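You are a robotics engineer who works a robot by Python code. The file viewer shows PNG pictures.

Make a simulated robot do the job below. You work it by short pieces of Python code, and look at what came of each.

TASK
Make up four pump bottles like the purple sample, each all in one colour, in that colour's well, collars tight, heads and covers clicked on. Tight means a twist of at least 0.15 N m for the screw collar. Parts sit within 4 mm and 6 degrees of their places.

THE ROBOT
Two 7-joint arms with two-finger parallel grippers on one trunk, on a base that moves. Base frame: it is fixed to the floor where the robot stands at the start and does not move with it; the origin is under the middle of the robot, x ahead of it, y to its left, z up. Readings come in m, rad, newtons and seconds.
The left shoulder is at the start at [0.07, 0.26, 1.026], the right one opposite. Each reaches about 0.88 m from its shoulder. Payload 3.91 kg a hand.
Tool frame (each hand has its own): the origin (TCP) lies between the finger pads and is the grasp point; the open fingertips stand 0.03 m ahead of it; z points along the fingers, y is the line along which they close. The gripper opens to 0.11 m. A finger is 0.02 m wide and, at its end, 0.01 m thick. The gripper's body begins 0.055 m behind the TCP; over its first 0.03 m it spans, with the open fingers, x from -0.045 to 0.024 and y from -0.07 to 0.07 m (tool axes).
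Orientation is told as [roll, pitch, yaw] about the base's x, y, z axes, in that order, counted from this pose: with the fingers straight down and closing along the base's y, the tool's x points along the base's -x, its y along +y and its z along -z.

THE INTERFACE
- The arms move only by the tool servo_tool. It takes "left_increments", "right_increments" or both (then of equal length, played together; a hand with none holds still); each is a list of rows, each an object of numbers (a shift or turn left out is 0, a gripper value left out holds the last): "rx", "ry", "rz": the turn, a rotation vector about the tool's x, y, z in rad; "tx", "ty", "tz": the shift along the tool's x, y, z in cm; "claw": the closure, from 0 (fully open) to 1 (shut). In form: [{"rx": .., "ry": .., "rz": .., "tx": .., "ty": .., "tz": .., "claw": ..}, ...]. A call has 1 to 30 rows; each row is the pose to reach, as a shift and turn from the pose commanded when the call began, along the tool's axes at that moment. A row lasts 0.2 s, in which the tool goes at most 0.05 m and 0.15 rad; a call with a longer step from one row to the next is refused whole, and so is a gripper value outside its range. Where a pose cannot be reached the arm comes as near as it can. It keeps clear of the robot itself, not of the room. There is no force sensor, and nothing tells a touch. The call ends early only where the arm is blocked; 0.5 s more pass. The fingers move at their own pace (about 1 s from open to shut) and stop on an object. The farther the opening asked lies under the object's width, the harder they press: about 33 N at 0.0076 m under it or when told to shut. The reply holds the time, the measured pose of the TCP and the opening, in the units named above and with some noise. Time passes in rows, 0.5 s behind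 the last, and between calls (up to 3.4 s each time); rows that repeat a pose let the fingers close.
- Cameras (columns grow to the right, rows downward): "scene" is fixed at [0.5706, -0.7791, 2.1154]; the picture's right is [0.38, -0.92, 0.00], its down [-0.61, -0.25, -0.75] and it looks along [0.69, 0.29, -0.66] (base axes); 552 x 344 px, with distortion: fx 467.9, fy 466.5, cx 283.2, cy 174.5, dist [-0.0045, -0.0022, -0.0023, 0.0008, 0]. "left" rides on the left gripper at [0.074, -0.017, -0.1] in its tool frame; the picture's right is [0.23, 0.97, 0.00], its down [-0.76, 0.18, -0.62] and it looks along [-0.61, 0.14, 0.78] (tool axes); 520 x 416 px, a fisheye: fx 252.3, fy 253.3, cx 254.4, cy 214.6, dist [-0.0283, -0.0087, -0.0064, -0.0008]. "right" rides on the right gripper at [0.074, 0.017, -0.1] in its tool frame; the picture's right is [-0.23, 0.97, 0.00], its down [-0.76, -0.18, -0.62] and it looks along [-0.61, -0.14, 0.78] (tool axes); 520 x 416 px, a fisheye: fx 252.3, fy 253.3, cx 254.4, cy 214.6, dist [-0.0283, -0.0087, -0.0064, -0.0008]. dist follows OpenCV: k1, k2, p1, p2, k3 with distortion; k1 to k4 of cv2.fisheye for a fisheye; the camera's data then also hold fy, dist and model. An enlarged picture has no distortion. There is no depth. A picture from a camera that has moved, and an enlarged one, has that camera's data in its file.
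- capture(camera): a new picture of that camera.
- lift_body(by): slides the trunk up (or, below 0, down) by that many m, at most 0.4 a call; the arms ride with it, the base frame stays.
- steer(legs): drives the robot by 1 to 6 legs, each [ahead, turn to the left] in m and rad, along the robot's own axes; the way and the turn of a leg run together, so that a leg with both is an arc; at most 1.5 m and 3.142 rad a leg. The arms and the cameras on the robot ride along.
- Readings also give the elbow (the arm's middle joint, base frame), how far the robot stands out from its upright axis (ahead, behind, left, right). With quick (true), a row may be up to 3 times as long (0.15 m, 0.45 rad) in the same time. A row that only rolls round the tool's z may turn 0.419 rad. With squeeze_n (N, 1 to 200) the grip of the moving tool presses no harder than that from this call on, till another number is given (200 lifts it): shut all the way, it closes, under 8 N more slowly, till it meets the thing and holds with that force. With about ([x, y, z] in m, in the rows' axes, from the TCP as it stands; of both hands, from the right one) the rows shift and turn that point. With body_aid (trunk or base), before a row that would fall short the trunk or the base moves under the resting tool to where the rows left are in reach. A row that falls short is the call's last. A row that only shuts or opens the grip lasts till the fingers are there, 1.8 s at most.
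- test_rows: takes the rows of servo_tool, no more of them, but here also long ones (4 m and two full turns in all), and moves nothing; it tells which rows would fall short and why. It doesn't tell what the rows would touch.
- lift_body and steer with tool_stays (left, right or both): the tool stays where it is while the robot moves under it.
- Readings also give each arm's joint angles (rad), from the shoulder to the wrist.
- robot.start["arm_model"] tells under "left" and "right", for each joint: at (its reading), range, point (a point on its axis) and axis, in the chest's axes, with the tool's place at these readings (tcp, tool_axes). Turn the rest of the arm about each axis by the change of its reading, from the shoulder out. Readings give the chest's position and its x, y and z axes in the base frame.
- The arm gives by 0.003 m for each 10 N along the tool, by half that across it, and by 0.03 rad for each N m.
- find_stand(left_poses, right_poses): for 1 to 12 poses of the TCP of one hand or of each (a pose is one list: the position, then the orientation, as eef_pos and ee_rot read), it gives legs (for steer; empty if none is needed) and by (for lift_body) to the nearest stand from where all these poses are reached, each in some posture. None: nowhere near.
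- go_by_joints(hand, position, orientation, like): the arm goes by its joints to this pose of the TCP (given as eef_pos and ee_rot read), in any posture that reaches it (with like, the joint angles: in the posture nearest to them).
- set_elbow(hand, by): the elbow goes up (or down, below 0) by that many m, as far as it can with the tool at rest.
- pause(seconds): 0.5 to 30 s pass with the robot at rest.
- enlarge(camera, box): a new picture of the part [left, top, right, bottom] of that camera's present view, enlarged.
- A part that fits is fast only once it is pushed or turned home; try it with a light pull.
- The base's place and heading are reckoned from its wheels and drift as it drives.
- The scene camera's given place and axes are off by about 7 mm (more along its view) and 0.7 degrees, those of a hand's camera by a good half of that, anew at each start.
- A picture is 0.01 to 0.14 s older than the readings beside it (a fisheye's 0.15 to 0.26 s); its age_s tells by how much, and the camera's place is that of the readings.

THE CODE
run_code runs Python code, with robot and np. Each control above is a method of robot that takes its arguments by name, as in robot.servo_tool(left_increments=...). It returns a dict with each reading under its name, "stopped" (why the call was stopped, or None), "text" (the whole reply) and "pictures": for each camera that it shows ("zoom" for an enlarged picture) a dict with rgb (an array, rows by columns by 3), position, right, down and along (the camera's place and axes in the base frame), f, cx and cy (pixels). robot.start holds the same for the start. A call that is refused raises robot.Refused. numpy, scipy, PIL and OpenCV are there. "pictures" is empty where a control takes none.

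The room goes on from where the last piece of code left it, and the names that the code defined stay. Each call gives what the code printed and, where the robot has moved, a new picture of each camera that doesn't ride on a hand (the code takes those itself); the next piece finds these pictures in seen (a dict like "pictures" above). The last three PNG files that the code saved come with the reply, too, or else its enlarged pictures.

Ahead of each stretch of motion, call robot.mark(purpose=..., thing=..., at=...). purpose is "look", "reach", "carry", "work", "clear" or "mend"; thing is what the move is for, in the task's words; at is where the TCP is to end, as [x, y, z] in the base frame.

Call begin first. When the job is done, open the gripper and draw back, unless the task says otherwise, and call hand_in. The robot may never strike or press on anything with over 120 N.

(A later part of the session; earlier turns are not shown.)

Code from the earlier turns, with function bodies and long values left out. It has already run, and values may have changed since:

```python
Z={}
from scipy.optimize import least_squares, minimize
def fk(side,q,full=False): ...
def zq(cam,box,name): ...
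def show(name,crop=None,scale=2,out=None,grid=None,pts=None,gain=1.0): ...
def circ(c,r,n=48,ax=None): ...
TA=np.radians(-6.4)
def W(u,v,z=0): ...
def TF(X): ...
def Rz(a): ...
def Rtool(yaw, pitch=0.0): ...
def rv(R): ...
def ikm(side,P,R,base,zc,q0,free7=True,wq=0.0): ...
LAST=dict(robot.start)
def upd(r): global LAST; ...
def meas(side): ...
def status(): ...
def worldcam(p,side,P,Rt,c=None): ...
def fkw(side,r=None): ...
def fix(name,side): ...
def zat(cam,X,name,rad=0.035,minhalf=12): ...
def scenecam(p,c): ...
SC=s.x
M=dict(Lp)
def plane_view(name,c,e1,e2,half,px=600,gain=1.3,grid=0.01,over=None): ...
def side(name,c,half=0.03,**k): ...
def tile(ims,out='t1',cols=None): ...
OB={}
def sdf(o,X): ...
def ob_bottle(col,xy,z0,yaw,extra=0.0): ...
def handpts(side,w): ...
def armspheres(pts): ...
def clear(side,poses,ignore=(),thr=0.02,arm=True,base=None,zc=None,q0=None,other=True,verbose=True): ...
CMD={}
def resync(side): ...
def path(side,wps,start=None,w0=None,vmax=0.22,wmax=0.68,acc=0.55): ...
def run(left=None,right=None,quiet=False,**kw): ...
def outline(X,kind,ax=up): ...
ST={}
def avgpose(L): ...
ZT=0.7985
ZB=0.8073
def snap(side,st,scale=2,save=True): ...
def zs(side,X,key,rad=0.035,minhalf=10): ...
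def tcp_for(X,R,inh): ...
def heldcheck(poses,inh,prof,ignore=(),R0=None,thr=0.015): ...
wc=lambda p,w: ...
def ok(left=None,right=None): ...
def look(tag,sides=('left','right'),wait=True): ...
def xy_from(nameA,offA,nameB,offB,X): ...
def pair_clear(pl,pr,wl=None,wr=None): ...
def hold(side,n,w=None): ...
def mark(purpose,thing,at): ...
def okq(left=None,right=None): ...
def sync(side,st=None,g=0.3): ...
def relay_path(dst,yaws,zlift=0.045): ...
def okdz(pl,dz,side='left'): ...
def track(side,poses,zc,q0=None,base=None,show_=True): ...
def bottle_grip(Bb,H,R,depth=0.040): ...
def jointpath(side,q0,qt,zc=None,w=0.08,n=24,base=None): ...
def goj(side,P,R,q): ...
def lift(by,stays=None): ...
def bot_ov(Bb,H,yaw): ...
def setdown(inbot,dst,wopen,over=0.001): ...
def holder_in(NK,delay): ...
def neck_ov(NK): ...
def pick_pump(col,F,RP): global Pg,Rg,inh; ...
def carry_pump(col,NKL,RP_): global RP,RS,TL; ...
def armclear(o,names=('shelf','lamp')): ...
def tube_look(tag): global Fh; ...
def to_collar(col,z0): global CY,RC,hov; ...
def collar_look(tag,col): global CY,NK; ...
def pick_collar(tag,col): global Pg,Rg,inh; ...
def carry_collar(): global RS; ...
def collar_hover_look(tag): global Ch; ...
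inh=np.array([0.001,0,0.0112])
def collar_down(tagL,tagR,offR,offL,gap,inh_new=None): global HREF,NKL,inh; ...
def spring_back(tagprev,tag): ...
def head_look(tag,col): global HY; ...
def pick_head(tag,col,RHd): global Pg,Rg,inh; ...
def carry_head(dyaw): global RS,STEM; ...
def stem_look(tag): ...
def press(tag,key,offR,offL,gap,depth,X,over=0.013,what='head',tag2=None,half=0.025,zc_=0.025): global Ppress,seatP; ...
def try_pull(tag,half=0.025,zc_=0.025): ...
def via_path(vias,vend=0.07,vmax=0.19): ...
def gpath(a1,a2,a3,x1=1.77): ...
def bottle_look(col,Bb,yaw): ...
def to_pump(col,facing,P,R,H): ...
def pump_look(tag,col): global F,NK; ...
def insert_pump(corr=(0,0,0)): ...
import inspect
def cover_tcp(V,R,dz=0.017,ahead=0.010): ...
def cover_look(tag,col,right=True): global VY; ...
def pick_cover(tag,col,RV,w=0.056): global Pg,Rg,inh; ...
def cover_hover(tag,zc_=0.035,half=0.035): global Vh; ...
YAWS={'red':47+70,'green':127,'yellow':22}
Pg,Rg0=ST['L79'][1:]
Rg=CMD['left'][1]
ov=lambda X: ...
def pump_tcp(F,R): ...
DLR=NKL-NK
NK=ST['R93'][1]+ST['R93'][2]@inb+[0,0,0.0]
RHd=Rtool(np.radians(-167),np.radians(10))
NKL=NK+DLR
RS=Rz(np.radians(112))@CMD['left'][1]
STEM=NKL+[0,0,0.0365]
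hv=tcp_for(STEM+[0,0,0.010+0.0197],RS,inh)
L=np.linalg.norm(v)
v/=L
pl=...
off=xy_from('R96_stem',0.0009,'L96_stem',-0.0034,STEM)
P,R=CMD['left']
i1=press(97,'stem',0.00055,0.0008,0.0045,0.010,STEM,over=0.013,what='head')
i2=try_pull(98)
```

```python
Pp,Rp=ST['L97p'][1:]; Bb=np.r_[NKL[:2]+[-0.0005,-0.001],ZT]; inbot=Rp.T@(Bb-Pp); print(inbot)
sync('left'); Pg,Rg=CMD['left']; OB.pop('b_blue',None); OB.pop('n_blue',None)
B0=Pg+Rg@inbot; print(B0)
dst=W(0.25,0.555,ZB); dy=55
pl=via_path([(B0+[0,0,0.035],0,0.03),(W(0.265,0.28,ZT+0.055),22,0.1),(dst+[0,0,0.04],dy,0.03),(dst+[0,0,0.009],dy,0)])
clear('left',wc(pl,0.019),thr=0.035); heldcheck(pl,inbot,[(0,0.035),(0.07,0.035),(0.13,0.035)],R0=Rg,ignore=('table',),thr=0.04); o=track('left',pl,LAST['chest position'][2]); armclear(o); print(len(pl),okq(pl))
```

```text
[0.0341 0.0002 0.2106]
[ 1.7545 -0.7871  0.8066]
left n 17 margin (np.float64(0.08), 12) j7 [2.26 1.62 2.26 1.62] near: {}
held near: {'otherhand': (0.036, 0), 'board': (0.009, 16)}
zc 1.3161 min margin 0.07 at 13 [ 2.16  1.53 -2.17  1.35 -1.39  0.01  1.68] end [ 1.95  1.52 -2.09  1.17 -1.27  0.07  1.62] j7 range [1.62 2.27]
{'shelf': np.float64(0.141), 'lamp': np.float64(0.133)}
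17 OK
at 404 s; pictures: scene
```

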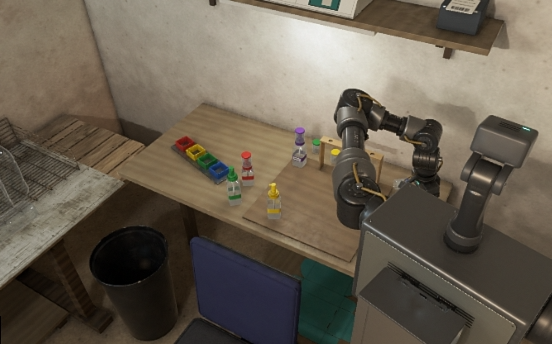

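```python
dy=62
pl=via_path([(B0+[0,0,0.028],0,0.025),(W(0.265,0.28,ZT+0.042),26,0.1),(dst+[0,0,0.03],dy,0.02),(dst+[0,0,0.009],dy,0)])
o=track('left',pl,LAST['chest position'][2]); ok(pl)
mark('carry','the blue bottle',pl[-1][0]-[0,0,0.009])
run(left=pl)
look(99,('left',))
P,R=ST['L99'][1:]; Bh=P+R@inbot; print('base at',Bh-dst, 'tilt',np.round(1000*rv(R@CMD['left'][1].T)))
zat('scene',dst+[0,0,0.1],'sc',0.15); show('sc',scale=1.5,out='t1')
# pictures of the corridor behind the rack and of the covers, from where the hand stands
for k in ('v_yellow','v_green'):
    print(zs('left',M[k]-[0,0,0.02],k,0.06))
```

```text
zc 1.3161 min margin 0.10 at 13 [ 2.1   1.52 -2.15  1.42 -1.36 -0.01  1.83] end [ 1.95  1.52 -2.09  1.19 -1.28  0.04  1.76] j7 range [1.75 2.26]
left t 408.1 P [ 1.8189 -0.2764  1.0286] err mm [-3.3  0.6 -1.1] fk [-4.2  1.  -0.9] rot mrad [ 3. -5.  4.] w 0.0181 q [ 1.65  1.54 -1.76  1.21 -1.3   0.    1.76] zc 1.317
base at [-0.0025  0.0019  0.0088] tilt [ 3. -2.  4.]
L99_v_yellow
L99_v_green
at 409 s; pictures: scene, t1.png
```

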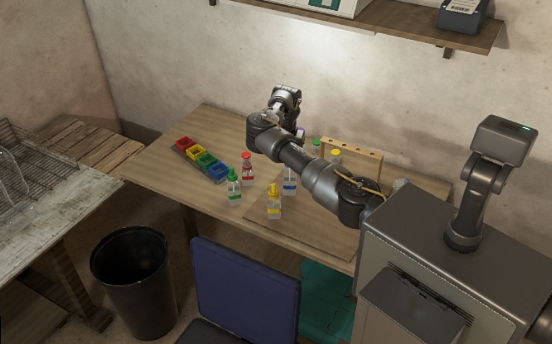

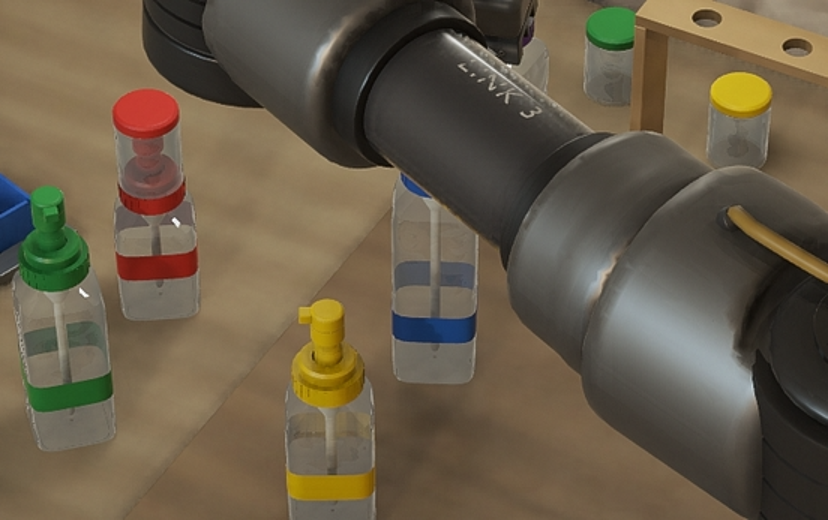

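```python
dst=np.r_[Bh[:2],ZB]
dn=setdown(inbot,dst,0.042,over=0.0012)
M['b_blue']=dst.copy(); YAWS['blue']=47+62; ob_bottle('blue',dst[:2],ZB,np.radians(109),0.046)
S0=robot.start
print({k:(np.round(v,3) if not isinstance(v,(str,dict)) and v is not None else None) for k,v in S0.items() if k not in('pictures','text','arm_model')})
print(LAST['text'][:1500])
print(sorted(ST.keys())[:12]); print([k for k in Z if len(k)<=4][:80])
print({k:OB[k] for k in ('table','wall','chair','shelf','lamp','wells','board')})
```

```text
left t 410.0 P [ 1.8206 -0.2772  1.0175] err mm [ 1.3 -1.6 -2. ] fk [ 1.1 -1.1 -0.8] rot mrad [ 3. -5.  4.] w 0.042 q [ 1.62  1.53 -1.77  1.2  -1.26  0.02  1.77] zc 1.3169
{'stopped': None, 't': np.float64(0.0), 'left_eef_pos': array([0.546, 0.317, 1.054]), 'left_ee_rot': array([-0.001,  0.   ,  0.001]), 'left_width': np.float64(0.11), 'left_joint angles': array([ 2.468,  0.415, -2.335,  1.393, -1.461,  0.833,  2.272]), 'left_elbow': array([0.308, 0.387, 1.291]), 'right_eef_pos': array([ 0.356, -0.15 ,  1.071]), 'right_ee_rot': array([ 0.001, -0.001,  0.   ]), 'right_width': np.float64(0.11), 'right_joint angles': array([ 2.461,  0.442, -1.559,  2.108, -1.459,  0.89 , -2.986]), 'right_elbow': array([ 0.294, -0.397,  1.303]), 'trunk travel left (down, up)': array([-0.536,  0.404]), 'robot x, y, heading': array([ 0.002,  0.004, -0.002]), 'stands out': array([0.601, 0.284, 0.476, 0.453]), 'chest position': array([0.   , 0.001, 1.027]), 'chest axes': array([[ 1.,  0., -0.],
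       [ 0.,  1.,  0.],
       [ 0.,  0.,  1.]])}
t: 410.0
left_eef_pos: [1.8206, -0.2772, 1.0175]
left_ee_rot: [0.001, -0.178, 0.124]
left_width: 0.042
left_joint angles: [1.62, 1.532, -1.772, 1.201, -1.257, 0.021, 1.766]
left_elbow: [1.5429, -0.3029, 1.3121]
right_eef_pos: [1.6969, -0.8528, 0.9101]
right_ee_rot: [0.036, 1.479, -2.291]
right_width: 0.0803
right_joint angles: [0.934, 0.03, -2.11, 1.299, 0.651, -0.105, -2.044]
right_elbow: [1.4368, -1.2136, 1.0779]
left joints allow a turn about the tool's z of: [4.712, -1.222]
trunk travel left (down, up): [-0.826, 0.114]
robot x, y, heading: [1.1922, -0.848, -0.389]
stands out: [0.525, 0.284, 0.823, 0.33]
chest position: [1.1929, -0.8474, 1.3169]
chest axes: [[0.9243, -0.3817, 0.0], [0.3817, 0.9243, -0.0002], [0.0001, 0.0002, 1.0]]
['L10', 'L11', 'L12', 'L13', 'L14', 'L15', 'L16', 'L17', 'L18', 'L19', 'L20', 'L21']
['a', 'b', 'c', 'd', 'e', 'f', 'g', 'h', 'i', 'l0', 'r0', 's0', 'lz', 'lz2', 'sz', 'Lf1', 'Lf2', 'Rf1', 'Rf2', 'l1', 'r1', 'l2', 'r2', 't1', 't2', 't3', 'z2r', 'z2l', 'z2s', 'Lb', 'l3', 'r3', 'L3_s', 'l4', 'r4', 'sg', 'sc56', 'sc', 'S78', 'S94']
{'table': ('box', array([ 1.894 , -0.1989,  0.7785]), array([0.31, 0.64, 0.02]), np.float64(-0.1117010721276371)), 'wall': ('box', array([ 2.2636, -0.5825,  1.2   ]), array([0.1, 1.5, 1.2]), np.float64(-0.1117010721276371)), 'chair': ('box', array([ 1.4014, -0.2846,  0.68  ]), array([0.05, 0.22, 0.21]), np.float64(-0.1117010721276371)), 'shelf': ('box', array([ 2.0728, -0.3096,  1.49  ]), array([0.125, 0.56 , 0.015]), np.float64(-0.1117010721276371)), 'lamp': ('box', array([ 2.0072, -0.2217,  1.463 ]), array([0.04 , 0.3  , 0.015]), np.float64(-0.1117010721276371)), 'wells': ('box', array([1.8848, 0.171 , 0.811 ]), array([0.17 , 0.035, 0.016]), np.float64(1.1519173063162575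)), 'board': ('box', array([ 1.8209, -0.4021,  0.8033]), array([0.22 , 0.225, 0.004]), np.float64(-0.1117010721276371))}
at 410 s; pictures: scene
```

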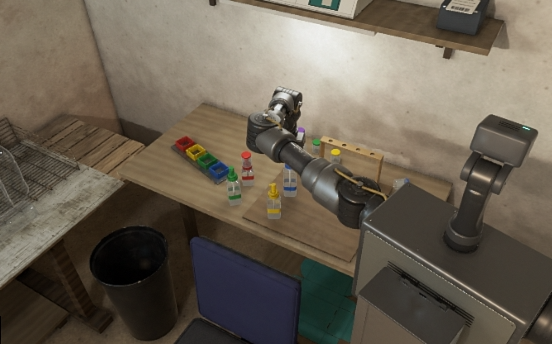

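```python
for k in ('l0','r0','l1','r1','l2','r2','l3','r3','l4','r4','s0'):
    p=Z[k]; print(k,np.round(p['position'],2),np.round(p['along'],2),p['rgb'].shape)
tile([show(k,scale=1.15,gain=1.3) for k in ('r0','r1','r2','r3','l2','l3')],'t1',cols=3)
```

```text
l0 [0.47 0.3  1.15] [ 0.61  0.14 -0.78] (416, 520, 3)
r0 [ 0.28 -0.13  1.17] [ 0.61 -0.14 -0.78] (416, 520, 3)
l1 [ 1.36 -0.61  1.15] [ 0.62  0.1  -0.78] (416, 520, 3)
r1 [ 1.13 -1.03  1.17] [ 0.59 -0.19 -0.78] (416, 520, 3)
l2 [ 1.63 -0.49  1.16] [ 0.59  0.21 -0.78] (416, 520, 3)
r2 [ 1.49 -0.96  1.17] [ 0.62 -0.07 -0.78] (416, 520, 3)
l3 [ 1.75 -0.75  1.15] [ 0.62 -0.1  -0.78] (416, 520, 3)
r3 [ 1.4  -1.08  1.17] [ 0.51 -0.36 -0.78] (416, 520, 3)
l4 [ 1.9  -0.44  1.1 ] [ 0.75  0.49 -0.45] (416, 520, 3)
r4 [ 1.59 -0.85  0.96] [ 0.65  0.34 -0.67] (416, 520, 3)
s0 [ 0.57 -0.78  2.12] [ 0.69  0.29 -0.66] (344, 552, 3)
at 410 s; pictures: t1.png
```

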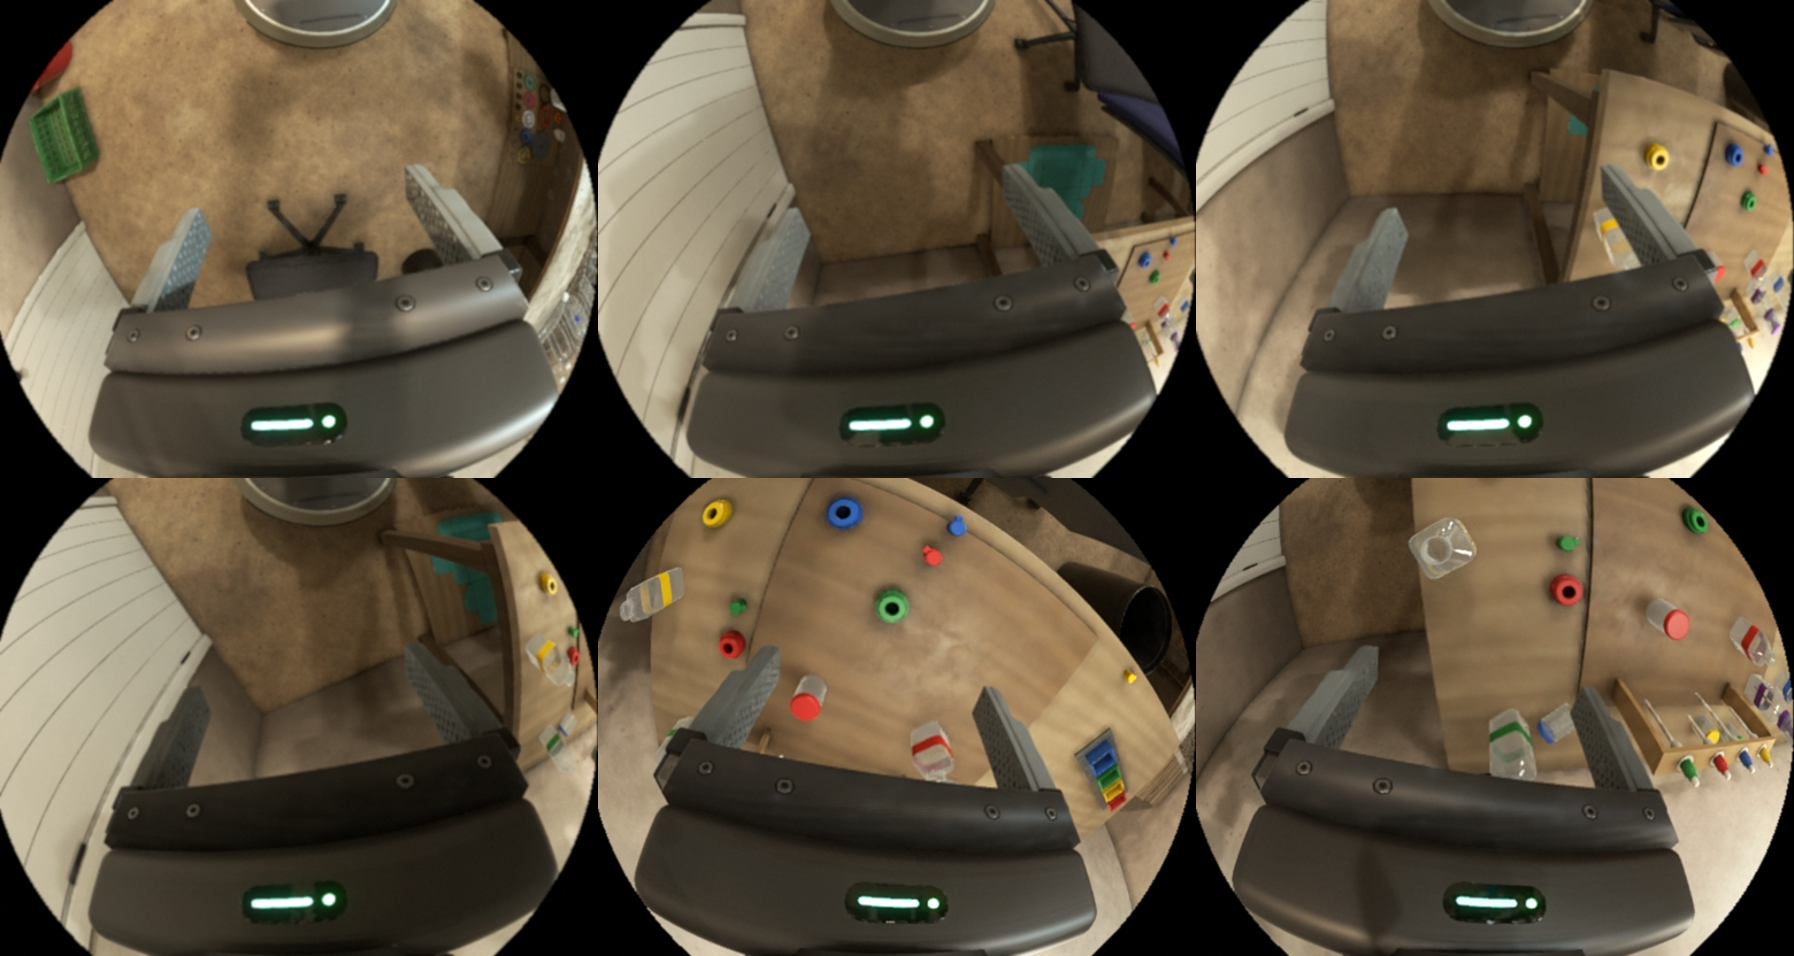

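```python
ev=W(0,1,0)-W(0,0,0); eu_=W(1,0,0)-W(0,0,0)
tab=np.array([W(0,0,0),W(0.62,0,0),W(0.62,0.6,0),W(0,0.6,0),W(0,0,0)])
ims=[plane_view(k,W(0.0,-0.3,0.0),eu_,ev,0.8,grid=0.1,gain=1.6,over=[tab]) for k in ('r1','r2','r3')]
tile(ims,'t1')
```

```text
at 410 s; pictures: t1.png
```

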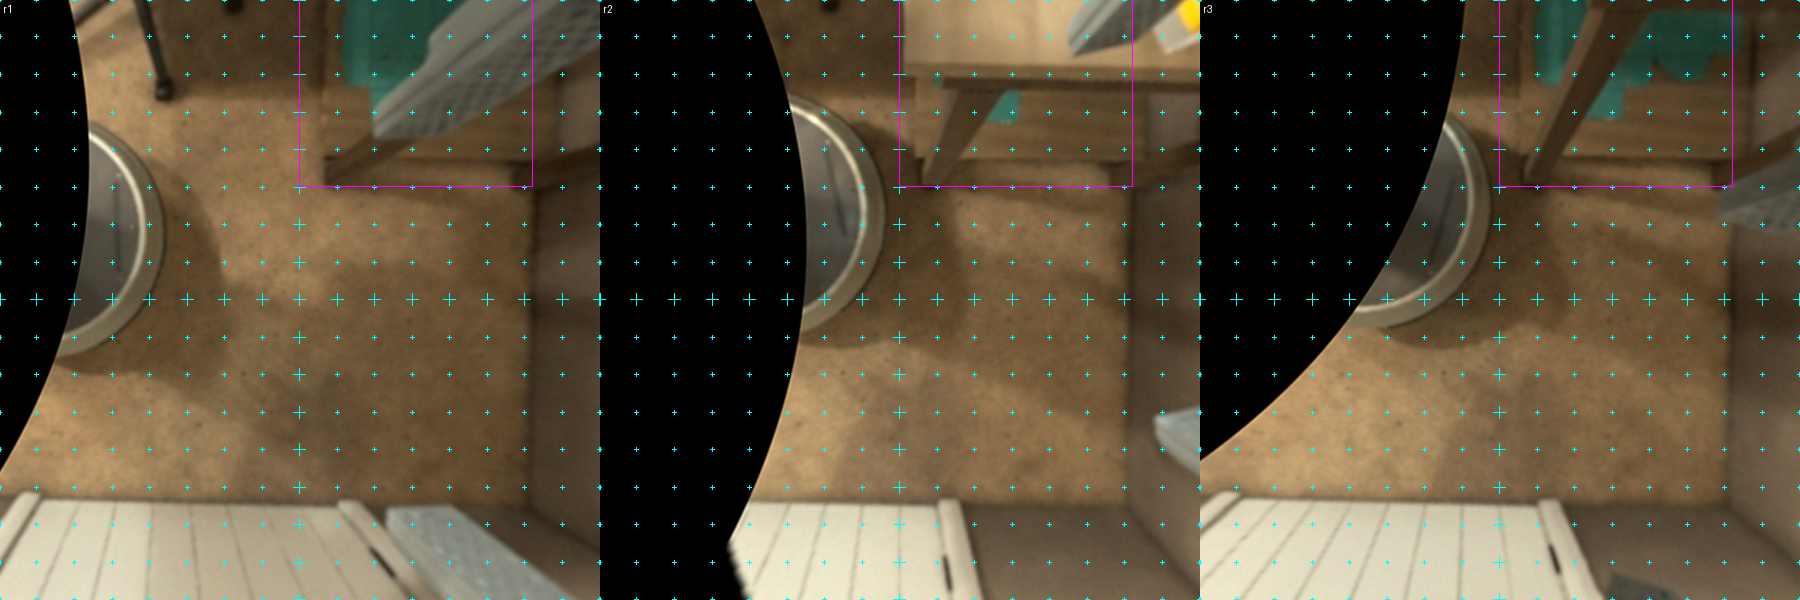

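```python
VB=M['v_blue'].copy(); VB[2]=ZT+0.02
r=zs('right',VB,'vb',0.06) if False else None
ims=[plane_view(k,VB,eu_,ev,0.06,grid=0.01) for k in ('L35_vb','R35_vb','l3')]
ims+=[side('L99_'+k,M[k]-[0,0,0.02],0.06,grid=0.01,over=outline(M[k],'v')) for k in ('v_yellow','v_green')]
tile(ims,'t1',cols=3); print(TF(VB),TF(M['v_yellow']),TF(M['v_green']),Z['L35_vb']['position'],Z['R35_vb']['position'])
print([TF(OB[k][1]) for k in ('post1','post-1','plank')],OB['plank'],TF(M['sample']))
```

```text
[0.4993 0.1734 0.8185] [0.5304 0.4816 0.8495] [0.5541 0.5858 0.846 ] [ 1.9661 -0.6473  1.0375] [ 1.6309 -0.9437  0.9472]
[array([0.4494, 0.5116, 0.88  ]), array([0.4426, 0.2597, 0.88  ]), array([0.446 , 0.3856, 0.962 ])] ('box', array([ 2.0008, -0.4669,  0.962 ]), array([0.017, 0.132, 0.005]), np.float64(-0.13850446827367247)) [0.4278 0.6087 0.805 ]
at 410 s; pictures: t1.png
```

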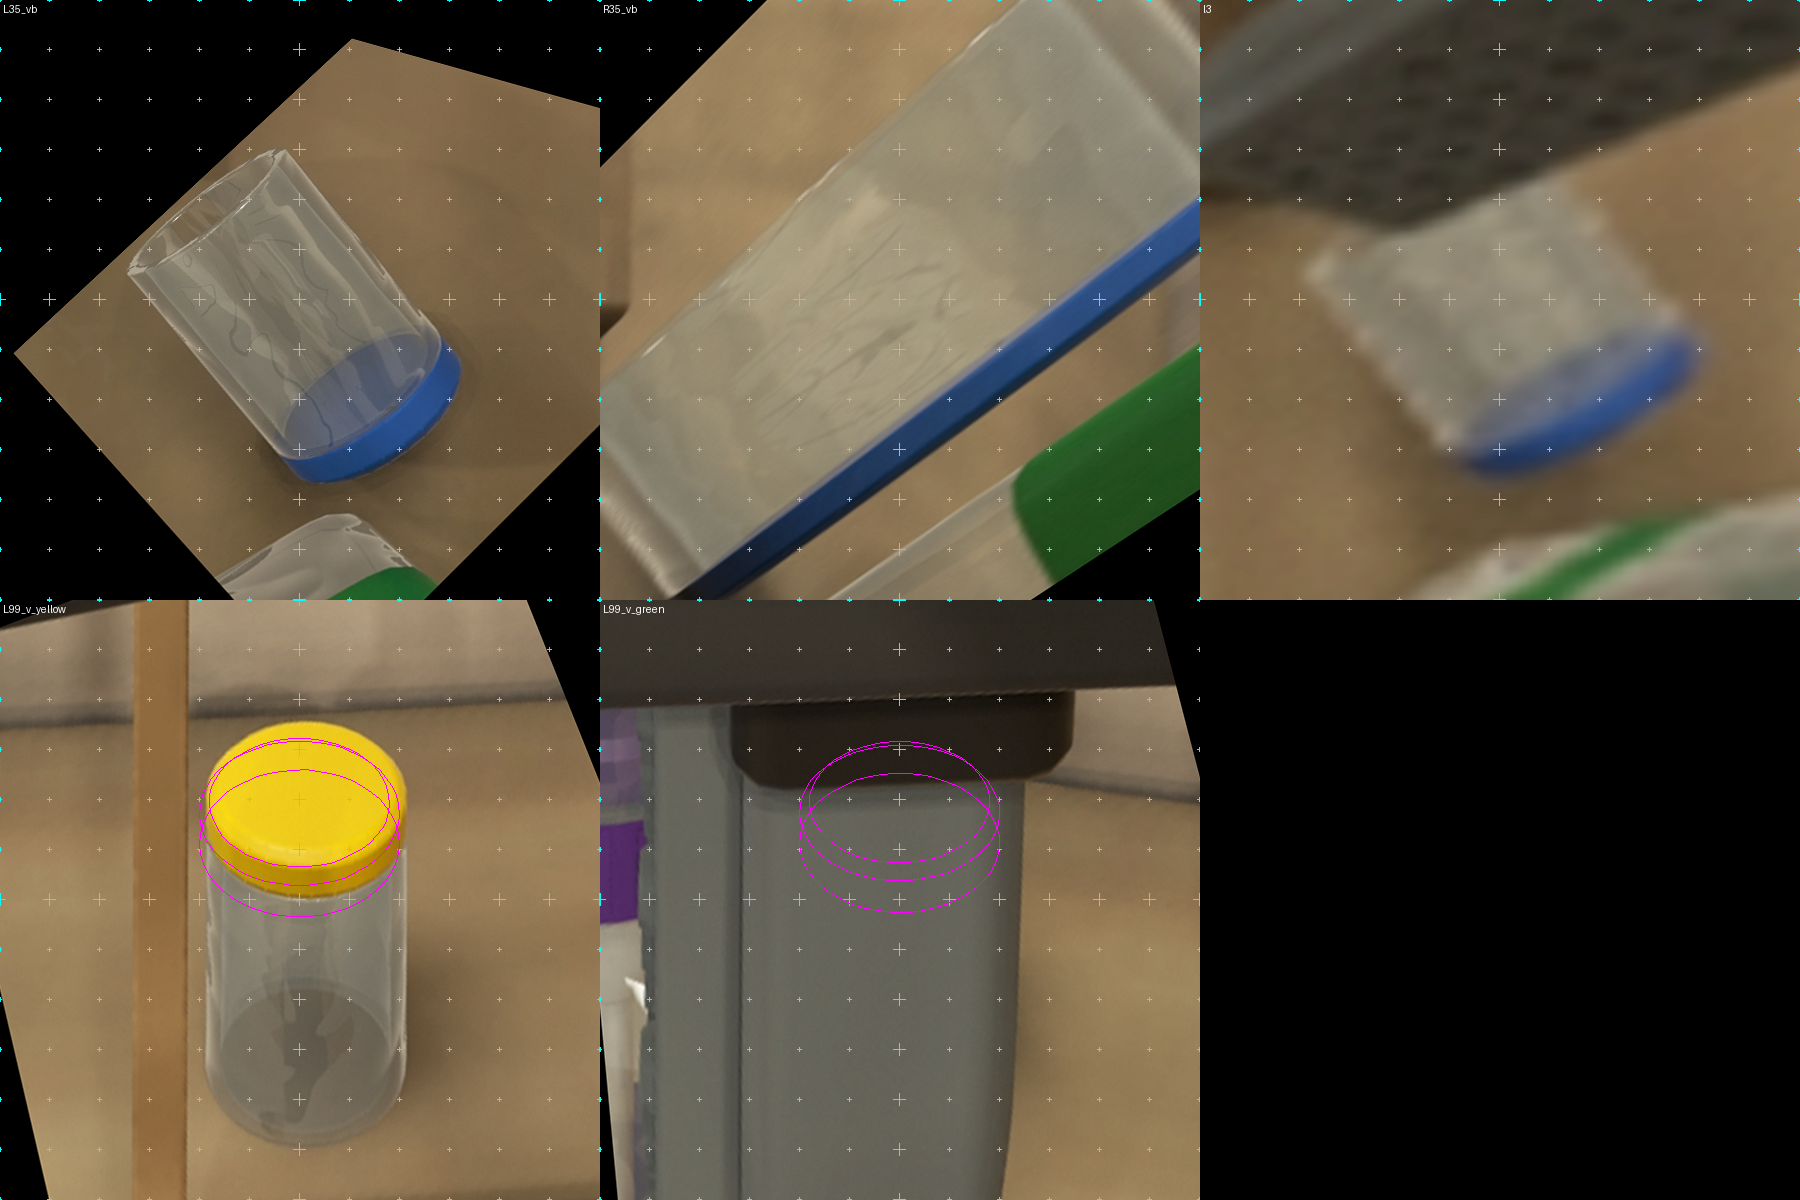

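```python
def RT(f,p): return Rtool(np.radians(f)+TA,np.radians(p))
print(TA)
M['v_yellow']=W(0.529,0.481,0.8545); M['v_green']=W(0.554,0.586,0.8545); VB=W(0.498,0.170,ZT+0.02); AB=-50.5
aB=np.array([np.cos(np.radians(AB)+TA),np.sin(np.radians(AB)+TA),0])
def poses_C(pb=80,py=45,pg=50):
    R1=RT(AB+180,90-pb); L=[('vb',VB+0.006*aB-0.016*R1[:,2],R1)]
    R2=RT(85+180,-pb); L.append(('B',M['b_blue']+[0,0,0.155+0.058-0.022]-0.016*R2[:,2],R2))
    R3=RT(90,py); L.append(('vy',cover_tcp(M['v_yellow'],R3),R3))
    R4=RT(97,py); L.append(('Y',cover_tcp(M['b_yellow']+[0,0,0.114+0.058],R4),R4))
    R5=RT(84,pg); L.append(('vg',cover_tcp(M['v_green'],R5),R5))
    R6=RT(95,pg); L.append(('G',cover_tcp(M['b_green']+[0,0,0.134+0.058],R6),R6))
    return L
qs0=[np.array([1.2,1.4,-1.8,1.5,-0.8,0,1.5]),np.array([0.3,1.2,-0.5,1.2,0,0,0]),np.array([2.2,1.3,-2.2,1.2,-0.5,0,1.5])]
def best(side,P,R,base,zc,seeds=qs0):
    c=[ikm(side,P,R,base,zc,q,wq=0.02) for q in seeds]; return max(c,key=lambda x:x[1])
wrap=lambda x:(x+np.pi)%(2*np.pi)-np.pi
for u0,hd in [(0.15,0),(0.2,-10),(0.22,0),(0.22,-25),(0.2,15)]:
    for zc in (1.12,1.2,1.28):
        b_=np.r_[W(u0,-0.325,0)[:2],np.radians(hd)+TA]; s=''
        for n,P_,R_ in poses_C():
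            q,m,pts=best('left',P_,R_,b_,zc); s+='%s %.2f j7 %.1f| '%(n,m,wrap(q[6]))
        print(u0,hd,zc,s)
```

```text
-0.1117010721276371
0.15 0 1.12 vb 0.35 j7 -1.5| B 0.34 j7 -0.3| vy 0.18 j7 -3.1| Y 0.40 j7 -2.8| vg 0.83 j7 1.5| G 0.58 j7 2.8| 
0.15 0 1.2 vb 0.22 j7 -1.6| B 0.56 j7 -0.5| vy 0.40 j7 -3.1| Y 0.51 j7 -2.9| vg 0.78 j7 1.4| G 0.50 j7 2.2| 
0.15 0 1.28 vb 0.35 j7 -1.7| B 0.67 j7 -0.4| vy 0.80 j7 2.0| Y 0.67 j7 -2.9| vg 0.48 j7 1.2| G 0.31 j7 -2.6| 
0.2 -10 1.12 vb 0.12 j7 -1.6| B 0.52 j7 0.1| vy 0.62 j7 -2.9| Y 0.16 j7 2.9| vg 0.80 j7 2.8| G 0.06 j7 2.5| 
0.2 -10 1.2 vb 0.25 j7 -1.6| B 0.65 j7 0.2| vy 0.73 j7 -2.9| Y 0.16 j7 2.8| vg 0.94 j7 2.9| G -0.25 j7 2.4| 
0.2 -10 1.28 vb 0.42 j7 -1.8| B 0.65 j7 0.3| vy 0.80 j7 -3.0| Y 0.48 j7 -2.6| vg 0.70 j7 2.9| G -0.61 j7 -0.4| 
0.22 0 1.12 vb -0.01 j7 -1.5| B 0.44 j7 -0.3| vy 0.55 j7 -2.8| Y 0.35 j7 -2.9| vg 0.65 j7 2.6| G 0.46 j7 2.5| 
0.22 0 1.2 vb 0.17 j7 -1.6| B 0.57 j7 -0.3| vy 0.43 j7 -3.1| Y 0.53 j7 -2.9| vg 0.84 j7 2.7| G 0.36 j7 0.3| 
0.22 0 1.28 vb 0.35 j7 -1.7| B 0.65 j7 -0.4| vy 0.66 j7 3.1| Y 0.65 j7 -2.9| vg 0.75 j7 1.6| G 0.06 j7 -0.3| 
0.22 -25 1.12 vb 0.08 j7 -1.9| B 0.34 j7 1.1| vy 0.56 j7 -2.6| Y 0.33 j7 -1.6| vg 0.74 j7 -2.6| G -1.64 j7 -0.4| 
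0.22 -25 1.2 vb 0.20 j7 -1.9| B 0.49 j7 1.3| vy 0.75 j7 -2.6| Y 0.48 j7 -2.3| vg 0.86 j7 -2.6| G -1.85 j7 -0.5| 
0.22 -25 1.28 vb 0.37 j7 -1.9| B 0.57 j7 1.5| vy 0.95 j7 -2.6| Y 0.49 j7 -2.2| vg 0.66 j7 -2.7| G -2.30 j7 -0.6| 
0.2 15 1.12 vb 0.22 j7 -1.5| B 0.49 j7 -1.2| vy 0.35 j7 1.1| Y 0.37 j7 2.6| vg 0.84 j7 1.6| G 0.69 j7 2.5| 
0.2 15 1.2 vb 0.28 j7 -1.6| B 0.60 j7 -1.2| vy 0.55 j7 1.8| Y 0.46 j7 2.7| vg 0.76 j7 1.3| G 0.66 j7 2.7| 
0.2 15 1.28 vb 0.35 j7 -1.7| B 0.54 j7 -1.1| vy 0.80 j7 2.1| Y 0.63 j7 2.9| vg 0.45 j7 1.3| G 0.50 j7 2.6|
at 410 s; pictures: none, as the robot has not moved
```

```python
def armpts(side):
    q=np.array(LAST[side+'_joint angles']); p,T,pts,axs=fk(side,q,True); b=LAST['robot x, y, heading']; Rb=Rz(b[2]); o=np.array([b[0],b[1],LAST['chest position'][2]])
    return pts@Rb.T+o,axs@Rb.T
pts,axs=armpts('left'); P,R=meas('left')
print(np.round((pts-P)@R,3)); print(np.round(axs@R,2))
zat('scene',pts[5],'Sw',0.2)
p=Z['Sw']; 
def sph(c,r): 
    d=c-p['position']; d/=np.linalg.norm(d); return circ(c,r,48,d)
show('Sw',scale=2,out='t1',pts=[sph(c,r) for c,r in armspheres(pts)[:3]]+[np.array([pts[i]-0.06*axs[i],pts[i]+0.06*axs[i]]) for i in (4,5,6)])
print([k for k in Z if k.startswith('S')][-30:])
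```

```text
[[ 0.48  -0.359 -0.391]
 [ 0.445 -0.296 -0.385]
 [ 0.386 -0.199 -0.374]
 [ 0.224  0.01  -0.341]
 [ 0.002 -0.    -0.269]
 [ 0.001  0.002 -0.192]
 [ 0.002  0.002 -0.137]]
[[ 0.48 -0.87 -0.09]
 [-0.13  0.03 -0.99]
 [ 0.52 -0.85 -0.09]
 [ 0.3   0.08  0.95]
 [ 0.19 -0.98  0.02]
 [ 0.98  0.19 -0.  ]
 [-0.   -0.   -1.  ]]
['S_well_red', 'S_well_yellow', 'S_well_green', 'S_well_blue', 'S_b_blue', 'S_sample', 'S_b_red', 'S_b_yellow', 'S_b_green', 'S_p_yellow', 'S_p_blue', 'S_p_red', 'S_p_green', 'S_c_green', 'S_c_blue', 'S_c_red', 'S_c_yellow', 'S_h_red', 'S_h_blue', 'S_h_green', 'S_h_yellow', 'S_v_green', 'S_v_yellow', 'S_v_red', 'S_v_blue', 'S78', 'S94', 'Sw']
at 410 s; pictures: t1.png
```

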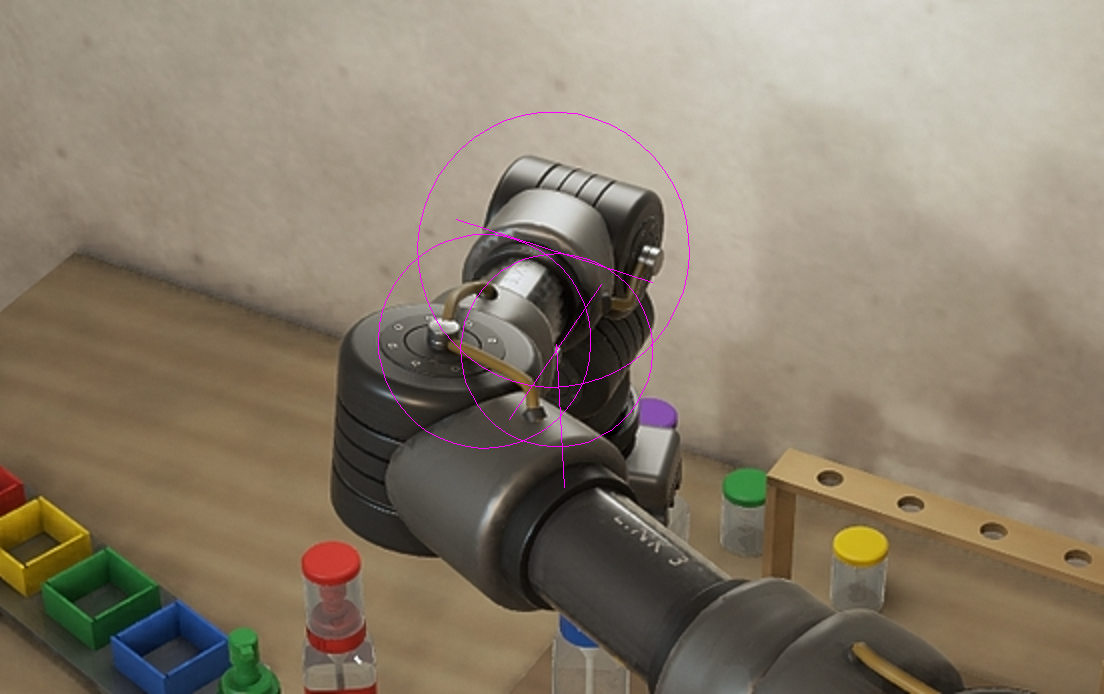

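```python
OB['sidewall']=('box',W(0.0,-0.92,1.2),np.array([1.5,0.1,1.2]),TA)
baseC=np.r_[W(0.17,-0.328,0)[:2],np.radians(8)+TA]; zc=LAST['chest position'][2]; bB=np.array(LAST['robot x, y, heading'])
R1=RT(AB+180,10); PtC=W(0.44,0.145,1.04)
qL,m,pts=best('left',PtC,R1,baseC,zc); print(m,np.round(qL,2)); qL[6]=wrap(qL[6])
def fkb(side,q,b,zc):
    p,T,pts,_=fk(side,q,True); Rb=Rz(b[2]); o=np.array([b[0],b[1],zc]); return Rb@p+o,Rb@T,pts@Rb.T+o
PL,RL,_=fkb('left',qL,bB,zc); print(TF(PL))
P,R=CMD['left']; upP=P+[0,0,0.04]-0.012*R[:,2]
qu,_,_=ikm('left',upP,R,bB,zc,np.array(LAST['left_joint angles']),wq=0.7)
jp=jointpath('left',qu,qL,w=0.06); clear('left',jp,arm=False,thr=0.04); print(np.round([TF(p[0]) for p in jp[::4]],2))
for qR in [np.array([-0.45,0.12,-0.55,2.25,0,0.6,-1.6]),np.array([-0.45,0.12,-0.55,2.25,0,-0.6,-1.6]),np.array([-0.45,0.12,-0.55,2.25,0.8,0.0,-1.6]),np.array([-0.45,0.12,-0.55,2.25,-0.8,0.0,-1.6])]:
    p,T,pts,_=fk('right',qR,True); print('right tuck',np.round(p,2),np.round(T[:,2],2),'cam side',np.round(T[:,0],2),'elb',np.round(pts[3],2),'j5',np.round(pts[4],2))
```

```text
0.13307376976799226 [ 2.09  1.06 -2.37  2.36 -1.33 -0.03  4.89]
[0.1234 0.2399 1.04  ]
arm near {}
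left n 24 margin (9, 0) j7  near: {'finger-n_blue': (0.033, 0)}
[[0.25 0.54 1.07]
 [0.27 0.46 1.07]
 [0.27 0.39 1.06]
 [0.25 0.33 1.06]
 [0.21 0.28 1.05]
 [0.17 0.25 1.04]]
right tuck [ 0.31 -0.08 -0.17] [0.63 0.26 0.73] cam side [ 0.5  -0.86 -0.12] elb [-0.07 -0.29 -0.35] j5 [ 0.13 -0.17 -0.33]
right tuck [ 0.34 -0.03 -0.38] [ 0.77  0.53 -0.35] cam side [ 0.53 -0.84 -0.11] elb [-0.07 -0.29 -0.35] j5 [ 0.13 -0.17 -0.33]
right tuck [ 0.39 -0.24 -0.31] [ 0.96 -0.27  0.06] cam side [-0.25 -0.94 -0.23] elb [-0.07 -0.29 -0.35] j5 [ 0.13 -0.17 -0.33]
right tuck [ 0.19  0.08 -0.26] [0.22 0.94 0.26] cam side [ 0.96 -0.25  0.1 ] elb [-0.07 -0.29 -0.35] j5 [ 0.13 -0.17 -0.33]
at 410 s; pictures: none, as the robot has not moved
```

```python
qR=np.array([-0.15,0.15,-0.5,2.05,-0.8,0.0,-2.7]); p,T,pts,_=fk('right',qR,True); print('right tuck',np.round(p,2),np.round(T[:,2],2),'cam side',np.round(T[:,0],2),'elb',np.round(pts[3],2),'j5',np.round(pts[4],2))
jr=jointpath('right',np.array(LAST['right_joint angles']),qR,w=0.08); clear('right',jr,arm=False,thr=0.05,other=False); print(np.round([TF(p[0]) for p in jr[::4]],2))
def drive_pts(b,legs,n=8):
    b=np.array(b,float); out=[b.copy()]
    for d,a in legs:
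        for i in range(n):
            b[0]+=d/n*np.cos(b[2]+a/n/2); b[1]+=d/n*np.sin(b[2]+a/n/2); b[2]+=a/n; out.append(b.copy())
    return out
def tdist(b):
    u,v=TF(np.r_[b[:2],0])[:2]; return np.hypot(max(-u,0,u-0.62),max(-v,0,v-1.28))
def drive_check(b,legs,qL,qR,zc,wl=0.06,thr=0.06):
    o=drive_pts(b,legs); res={}
    for i,bb in enumerate(o):
        for s,q,w in (('left',qL,wl),('right',qR,0.08)):
            P,R,pts=fkb(s,q,bb,zc); g=[(k,v@R.T+P,0) for k,v in handpts(s,w).items()]+[(nm,c[None],r) for nm,(c,r) in zip(('j6','j5','fore','elbow','upper'),armspheres(pts))]
            for k,X,r in g:
                for n,ob in OB.items():
                    d=sdf(ob,X).min()-r
                    if d<thr and d<res.get((s,k,n),(9,))[0]: res[(s,k,n)]=(round(float(d),3),i)
    e=o[-1]; print('end',np.round(TF(np.r_[e[:2],0])[:2],3),round(np.degrees(e[2]-TA),1),'table dist',np.round(min(tdist(x) for x in o),3),res); return o
def solve_legs(x):
    return [[0,x[0]],[x[1],x[2]],[0.17,np.radians(8)]]
s=least_squares(lambda x:(drive_pts(bB,solve_legs(x))[-1]-baseC),[-1.0,0.44,1.3]); legs=solve_legs(s.x); print(np.round(legs,3))
o=drive_check(bB,legs,qL,qR,zc); print(np.round([tdist(x) for x in o[8:]],3))
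```

```text
right tuck [ 0.3   0.07 -0.3 ] [0.22 0.96 0.15] cam side [ 0.16 -0.19  0.97] elb [ 0.04 -0.3  -0.38] j5 [ 0.24 -0.19 -0.34]
arm near {}
right n 24 margin (9, 0) j7  near: {}
[[ 0.17 -0.02  0.91]
 [ 0.12  0.03  0.92]
 [ 0.09  0.04  0.96]
 [ 0.07  0.03  0.99]
 [ 0.05 -0.    1.01]
 [ 0.02 -0.06  1.02]]
[[ 0.    -1.088]
 [ 0.44   1.365]
 [ 0.17   0.14 ]]
end [ 0.17  -0.328] 8.0 table dist 0.326 {('left', 'elbow', 'shelf'): (0.003, 12), ('left', 'elbow', 'lamp'): (0.005, 24)}
[0.326 0.329 0.331 0.334 0.336 0.337 0.339 0.34  0.34  0.34  0.339 0.338 0.337 0.335 0.333 0.331 0.328]
at 410 s; pictures: none, as the robot has not moved
```

```python
for zr,zd in [(-0.32,1.317),(-0.32,1.26),(-0.36,1.29)]:
    PtC=W(0.45,0.145,zc+zr); qL,m,pts=best('left',PtC,R1,baseC,zc); qL[6]=wrap(qL[6]); print(zr,zd,round(m,2),np.round(qL,2),'elbow',np.round(TF(pts[3])-[0,0,zc-zd],2),'j5',np.round(TF(pts[4])-[0,0,zc-zd],2))
    drive_check(bB,legs,qL,qR,zd,thr=0.1)
    jp=jointpath('left',qu,qL,w=0.06); clear('left',jp,arm=False,thr=0.04)
```

```text
-0.32 1.317 0.18 [ 1.91  1.04 -2.32  2.27 -1.28 -0.13 -1.44] elbow [0.36 0.28 1.37] j5 [0.49 0.11 1.26]
end [ 0.17  -0.328] 8.0 table dist 0.326 {('left', 'elbow', 'shelf'): (0.033, 12), ('left', 'elbow', 'lamp'): (0.023, 24), ('left', 'finger', 'plank'): (0.072, 24), ('left', 'finger', 'post-1'): (0.074, 24), ('left', 'j5', 'wall'): (0.057, 24), ('left', 'cam', 'wall'): (0.068, 24), ('left', 'body', 'wall'): (0.098, 24), ('left', 'j6', 'wall'): (0.094, 24)}
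arm near {}
left n 24 margin (9, 0) j7  near: {'finger-n_blue': (0.03, 2)}
-0.32 1.26 0.18 [ 1.91  1.04 -2.32  2.27 -1.28 -0.13 -1.44] elbow [0.36 0.28 1.31] j5 [0.49 0.11 1.2 ]
end [ 0.17  -0.328] 8.0 table dist 0.326 {('left', 'elbow', 'shelf'): (0.09, 12), ('left', 'body', 'plank'): (0.058, 24), ('left', 'finger', 'v_blue'): (0.07, 23), ('left', 'body', 'post-1'): (0.064, 24), ('left', 'elbow', 'lamp'): (0.074, 24), ('left', 'finger', 'plank'): (0.075, 24), ('left', 'finger', 'post-1'): (0.073, 24), ('left', 'j5', 'wall'): (0.057, 24), ('left', 'cam', 'wall'): (0.068, 24), ('left', 'body', 'wall'): (0.098, 24), ('left', 'j6', 'wall'): (0.094, 24)}
arm near {}
left n 24 margin (9, 0) j7  near: {'finger-n_blue': (0.03, 2)}
-0.36 1.29 0.22 [ 1.75  1.04 -2.28  2.2  -1.24 -0.22 -1.48] elbow [0.37 0.28 1.31] j5 [0.49 0.12 1.19]
end [ 0.17  -0.328] 8.0 table dist 0.326 {('left', 'finger', 'board'): (0.091, 0), ('left', 'elbow', 'shelf'): (0.092, 24), ('left', 'finger', 'v_blue'): (0.06, 23), ('left', 'body', 'plank'): (0.052, 24), ('left', 'body', 'post-1'): (0.058, 24), ('left', 'elbow', 'lamp'): (0.074, 24), ('left', 'finger', 'plank'): (0.077, 24), ('left', 'finger', 'post-1'): (0.073, 24), ('left', 'j5', 'wall'): (0.051, 24), ('left', 'cam', 'wall'): (0.068, 24), ('left', 'body', 'wall'): (0.098, 24), ('left', 'j6', 'wall'): (0.094, 24)}
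arm near {}
left n 24 margin (9, 0) j7  near: {'finger-n_blue': (0.026, 2)}
at 410 s; pictures: none, as the robot has not moved
```

```python
PtC=W(0.45,0.145,zc-0.32); qL,m,pts=best('left',PtC,R1,baseC,zc); qL[6]=wrap(qL[6])
mark('clear','the blue bottle',upP)
P,R=CMD['left']; run(left=path('left',[dict(P=upP+[0,0,0.005],w=0.06,v=0.13)]),quiet=True)
PRt,RRt,_=fkb('right',qR,bB,zc)
mark('clear','fold the right arm for the drive',PRt)
goj('right',PRt,RRt,qR)
PL,RL,_=fkb('left',qL,bB,zc)
mark('reach','the blue cover',VB)
goj('left',PL,RL,qL)
lift(1.26-LAST['chest position'][2])
print(LAST['stands out'],LAST['left_elbow'],LAST['right_elbow'])
o=drive_check(LAST['robot x, y, heading'],legs,np.array(LAST['left_joint angles']),np.array(LAST['right_joint angles']),LAST['chest position'][2],thr=0.08)
```

```text
goj 413.5 [ 0.3  0.4 -0.4] [ 1.  2. -1.] [ 0.74  0.45 -2.01  2.06  0.66  0.01 -2.41]
goj 417.3 [-0.4 -0.5 -0.1] [ 0. -4.  1.] [ 1.86  1.07 -2.25  2.28 -1.33 -0.15 -1.43]
lift 418.6 -0.0619 zc 1.2574 [ 1.6727 -0.5809  0.9374] [ 1.4979 -0.8943  0.9545]
[0.434, 0.284, 0.657, 0.473] [1.6641, -0.4184, 1.2975] [1.3182, -1.3334, 0.9896]
end [ 0.17  -0.328] 8.0 table dist 0.326 {('right', 'elbow', 'sidewall'): (-0.053, 14), ('right', 'fore', 'sidewall'): (0.078, 14), ('right', 'upper', 'sidewall'): (0.071, 14), ('left', 'finger', 'v_blue'): (0.068, 24), ('left', 'body', 'plank'): (0.056, 24), ('left', 'body', 'post-1'): (0.062, 24), ('right', 'elbow', 'wall'): (0.023, 24), ('left', 'finger', 'post-1'): (0.073, 24), ('left', 'j5', 'wall'): (0.059, 24), ('left', 'finger', 'plank'): (0.075, 24), ('left', 'cam', 'wall'): (0.07, 24)}
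at 419 s; pictures: scene
```

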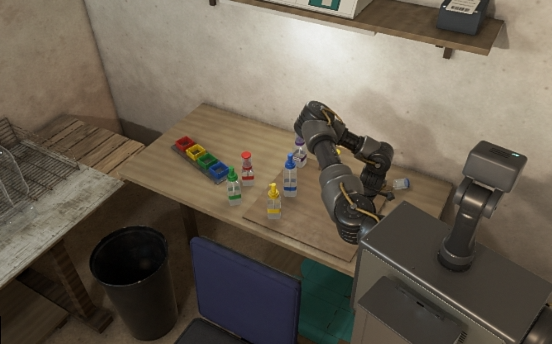

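```python
mark('clear','fold the right arm for the drive',meas('right')[0])
r=upd(robot.set_elbow(hand='right',by=-0.11)); print(r['text'][-300:] if r['stopped'] else '',r['right_joint angles'],r['stands out'],r['right_elbow'])
o=drive_check(LAST['robot x, y, heading'],legs,np.array(LAST['left_joint angles']),np.array(LAST['right_joint angles']),LAST['chest position'][2],thr=0.08)
print(r['text'][:400])
```

```text
[-0.101, 0.229, -0.621, 2.058, -0.66, 0.017, -2.67] [0.435, 0.284, 0.657, 0.4] [1.1204, -1.1754, 0.8849]
end [ 0.17  -0.328] 8.0 table dist 0.326 {('right', 'elbow', 'sidewall'): (0.076, 15), ('left', 'finger', 'v_blue'): (0.068, 24), ('left', 'body', 'plank'): (0.056, 24), ('left', 'body', 'post-1'): (0.062, 24), ('left', 'finger', 'post-1'): (0.073, 24), ('left', 'j5', 'wall'): (0.059, 24), ('left', 'finger', 'plank'): (0.075, 24), ('left', 'cam', 'wall'): (0.07, 24)}
t: 420.9
left_eef_pos: [1.6725, -0.5811, 0.9373]
left_ee_rot: [-0.004, -0.174, 1.733]
left_width: 0.0602
left_joint angles: [1.869, 1.065, -2.26, 2.283, -1.325, -0.141, -1.428]
left_elbow: [1.6635, -0.4142, 1.2991]
right_eef_pos: [1.4969, -0.8949, 0.955]
right_ee_rot: [-2.208, 1.319, 1.902]
right_width: 0.0803
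right_joint angles: [-0.101, 0.229, -0.621, 2.058, -0.66, 0.017, -2.67]
right_elbow: [1.
at 421 s; pictures: scene
```

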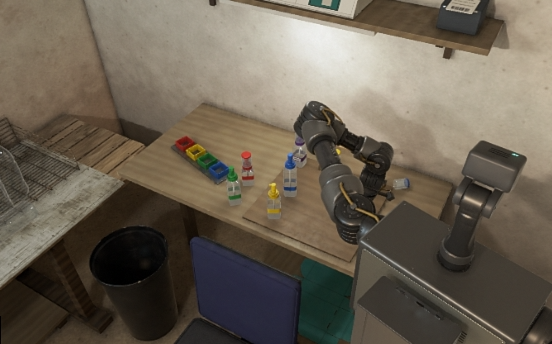

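```python
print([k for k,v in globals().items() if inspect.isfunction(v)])
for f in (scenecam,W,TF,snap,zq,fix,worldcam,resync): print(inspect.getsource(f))
print(SC)
def drive(legs):
    r=upd(robot.steer(legs=[[float(a),float(b)] for a,b in legs]))
    if r['stopped']: print(r['text'])
    for s in ('left','right'): CMD[s]=avgpose([meas(s),fkw(s)])
    status()
mark('reach','the blue cover, from the table end',VB)
drive(legs[:2])
```

```text
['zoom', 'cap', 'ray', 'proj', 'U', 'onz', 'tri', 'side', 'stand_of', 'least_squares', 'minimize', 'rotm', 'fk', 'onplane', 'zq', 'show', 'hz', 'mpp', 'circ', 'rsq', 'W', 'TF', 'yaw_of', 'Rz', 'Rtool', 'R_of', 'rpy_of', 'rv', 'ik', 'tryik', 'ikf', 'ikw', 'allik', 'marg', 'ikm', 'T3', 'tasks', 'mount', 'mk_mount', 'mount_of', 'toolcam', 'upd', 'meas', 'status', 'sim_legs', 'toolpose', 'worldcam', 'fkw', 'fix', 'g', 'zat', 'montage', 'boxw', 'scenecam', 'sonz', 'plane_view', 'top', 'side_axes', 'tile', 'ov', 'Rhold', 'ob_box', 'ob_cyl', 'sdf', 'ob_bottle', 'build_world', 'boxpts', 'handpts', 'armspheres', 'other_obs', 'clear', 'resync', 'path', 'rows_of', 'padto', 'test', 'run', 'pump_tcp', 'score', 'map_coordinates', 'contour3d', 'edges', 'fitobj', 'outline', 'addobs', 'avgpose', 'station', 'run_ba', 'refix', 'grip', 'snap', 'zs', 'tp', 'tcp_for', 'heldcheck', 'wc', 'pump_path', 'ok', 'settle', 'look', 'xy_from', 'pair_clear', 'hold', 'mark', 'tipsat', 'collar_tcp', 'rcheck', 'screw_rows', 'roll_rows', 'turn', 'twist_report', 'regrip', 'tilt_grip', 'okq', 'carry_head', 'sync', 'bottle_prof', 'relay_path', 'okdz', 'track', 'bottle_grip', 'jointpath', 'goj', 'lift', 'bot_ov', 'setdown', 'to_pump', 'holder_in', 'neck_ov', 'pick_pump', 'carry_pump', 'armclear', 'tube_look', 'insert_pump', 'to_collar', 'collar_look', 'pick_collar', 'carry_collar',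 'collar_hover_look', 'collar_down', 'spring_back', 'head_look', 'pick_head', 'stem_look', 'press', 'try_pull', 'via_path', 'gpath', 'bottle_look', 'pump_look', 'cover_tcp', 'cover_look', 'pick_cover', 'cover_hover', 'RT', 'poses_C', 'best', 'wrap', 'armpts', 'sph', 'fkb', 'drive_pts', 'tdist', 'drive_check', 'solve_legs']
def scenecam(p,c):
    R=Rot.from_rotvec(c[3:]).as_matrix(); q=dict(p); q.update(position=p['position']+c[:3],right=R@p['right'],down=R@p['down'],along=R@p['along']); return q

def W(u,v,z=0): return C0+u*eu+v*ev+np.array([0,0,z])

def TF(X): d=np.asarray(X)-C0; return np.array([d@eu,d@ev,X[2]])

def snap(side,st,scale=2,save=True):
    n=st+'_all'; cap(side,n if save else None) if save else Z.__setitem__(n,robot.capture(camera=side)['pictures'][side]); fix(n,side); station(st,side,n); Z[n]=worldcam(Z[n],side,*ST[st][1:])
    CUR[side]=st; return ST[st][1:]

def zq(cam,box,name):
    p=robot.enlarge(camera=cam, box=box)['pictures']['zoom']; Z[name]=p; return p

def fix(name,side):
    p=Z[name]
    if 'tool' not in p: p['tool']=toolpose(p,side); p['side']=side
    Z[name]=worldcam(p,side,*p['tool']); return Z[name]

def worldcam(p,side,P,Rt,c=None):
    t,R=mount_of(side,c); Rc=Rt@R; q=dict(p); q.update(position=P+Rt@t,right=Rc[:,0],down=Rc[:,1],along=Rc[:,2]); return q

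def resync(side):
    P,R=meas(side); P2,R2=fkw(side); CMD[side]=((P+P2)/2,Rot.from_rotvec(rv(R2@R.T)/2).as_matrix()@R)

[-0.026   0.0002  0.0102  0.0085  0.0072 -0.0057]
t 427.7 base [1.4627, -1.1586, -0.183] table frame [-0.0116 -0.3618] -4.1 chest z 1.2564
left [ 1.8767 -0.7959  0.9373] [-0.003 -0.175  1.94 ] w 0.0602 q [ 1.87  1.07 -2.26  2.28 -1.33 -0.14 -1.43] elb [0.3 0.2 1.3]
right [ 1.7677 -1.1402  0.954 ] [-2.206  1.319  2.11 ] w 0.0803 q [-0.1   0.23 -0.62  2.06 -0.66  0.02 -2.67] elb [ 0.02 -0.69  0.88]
at 428 s; pictures: scene
```

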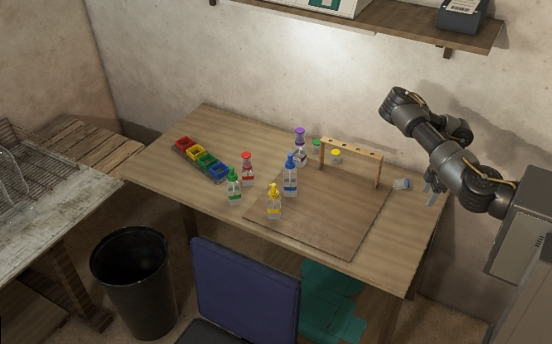

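```python
look(100)
ovs=[circ(M['v_yellow'],0.02),circ(M['v_green'],0.02),circ(VB,0.02),np.array([W(0,0,ZT),W(0.62,0,ZT)]+[W(0.62,x,ZT) for x in np.linspace(0,1.28,20)]),np.array([W(x,0,ZT) for x in np.linspace(0,0.62,20)]),
     circ(M['b_blue']+[0,0,0.201],0.01),circ(M['b_yellow']+[0,0,0.16],0.01),circ(M['b_red']+[0,0,0.151],0.02),circ(M['s_purple'],0.02)]
tile([show('L100_all',scale=1.7,pts=ovs,gain=1.2),show('R100_all',scale=1.7,gain=1.2)],'t1')
```

```text
at 428 s; pictures: scene, t1.png
```

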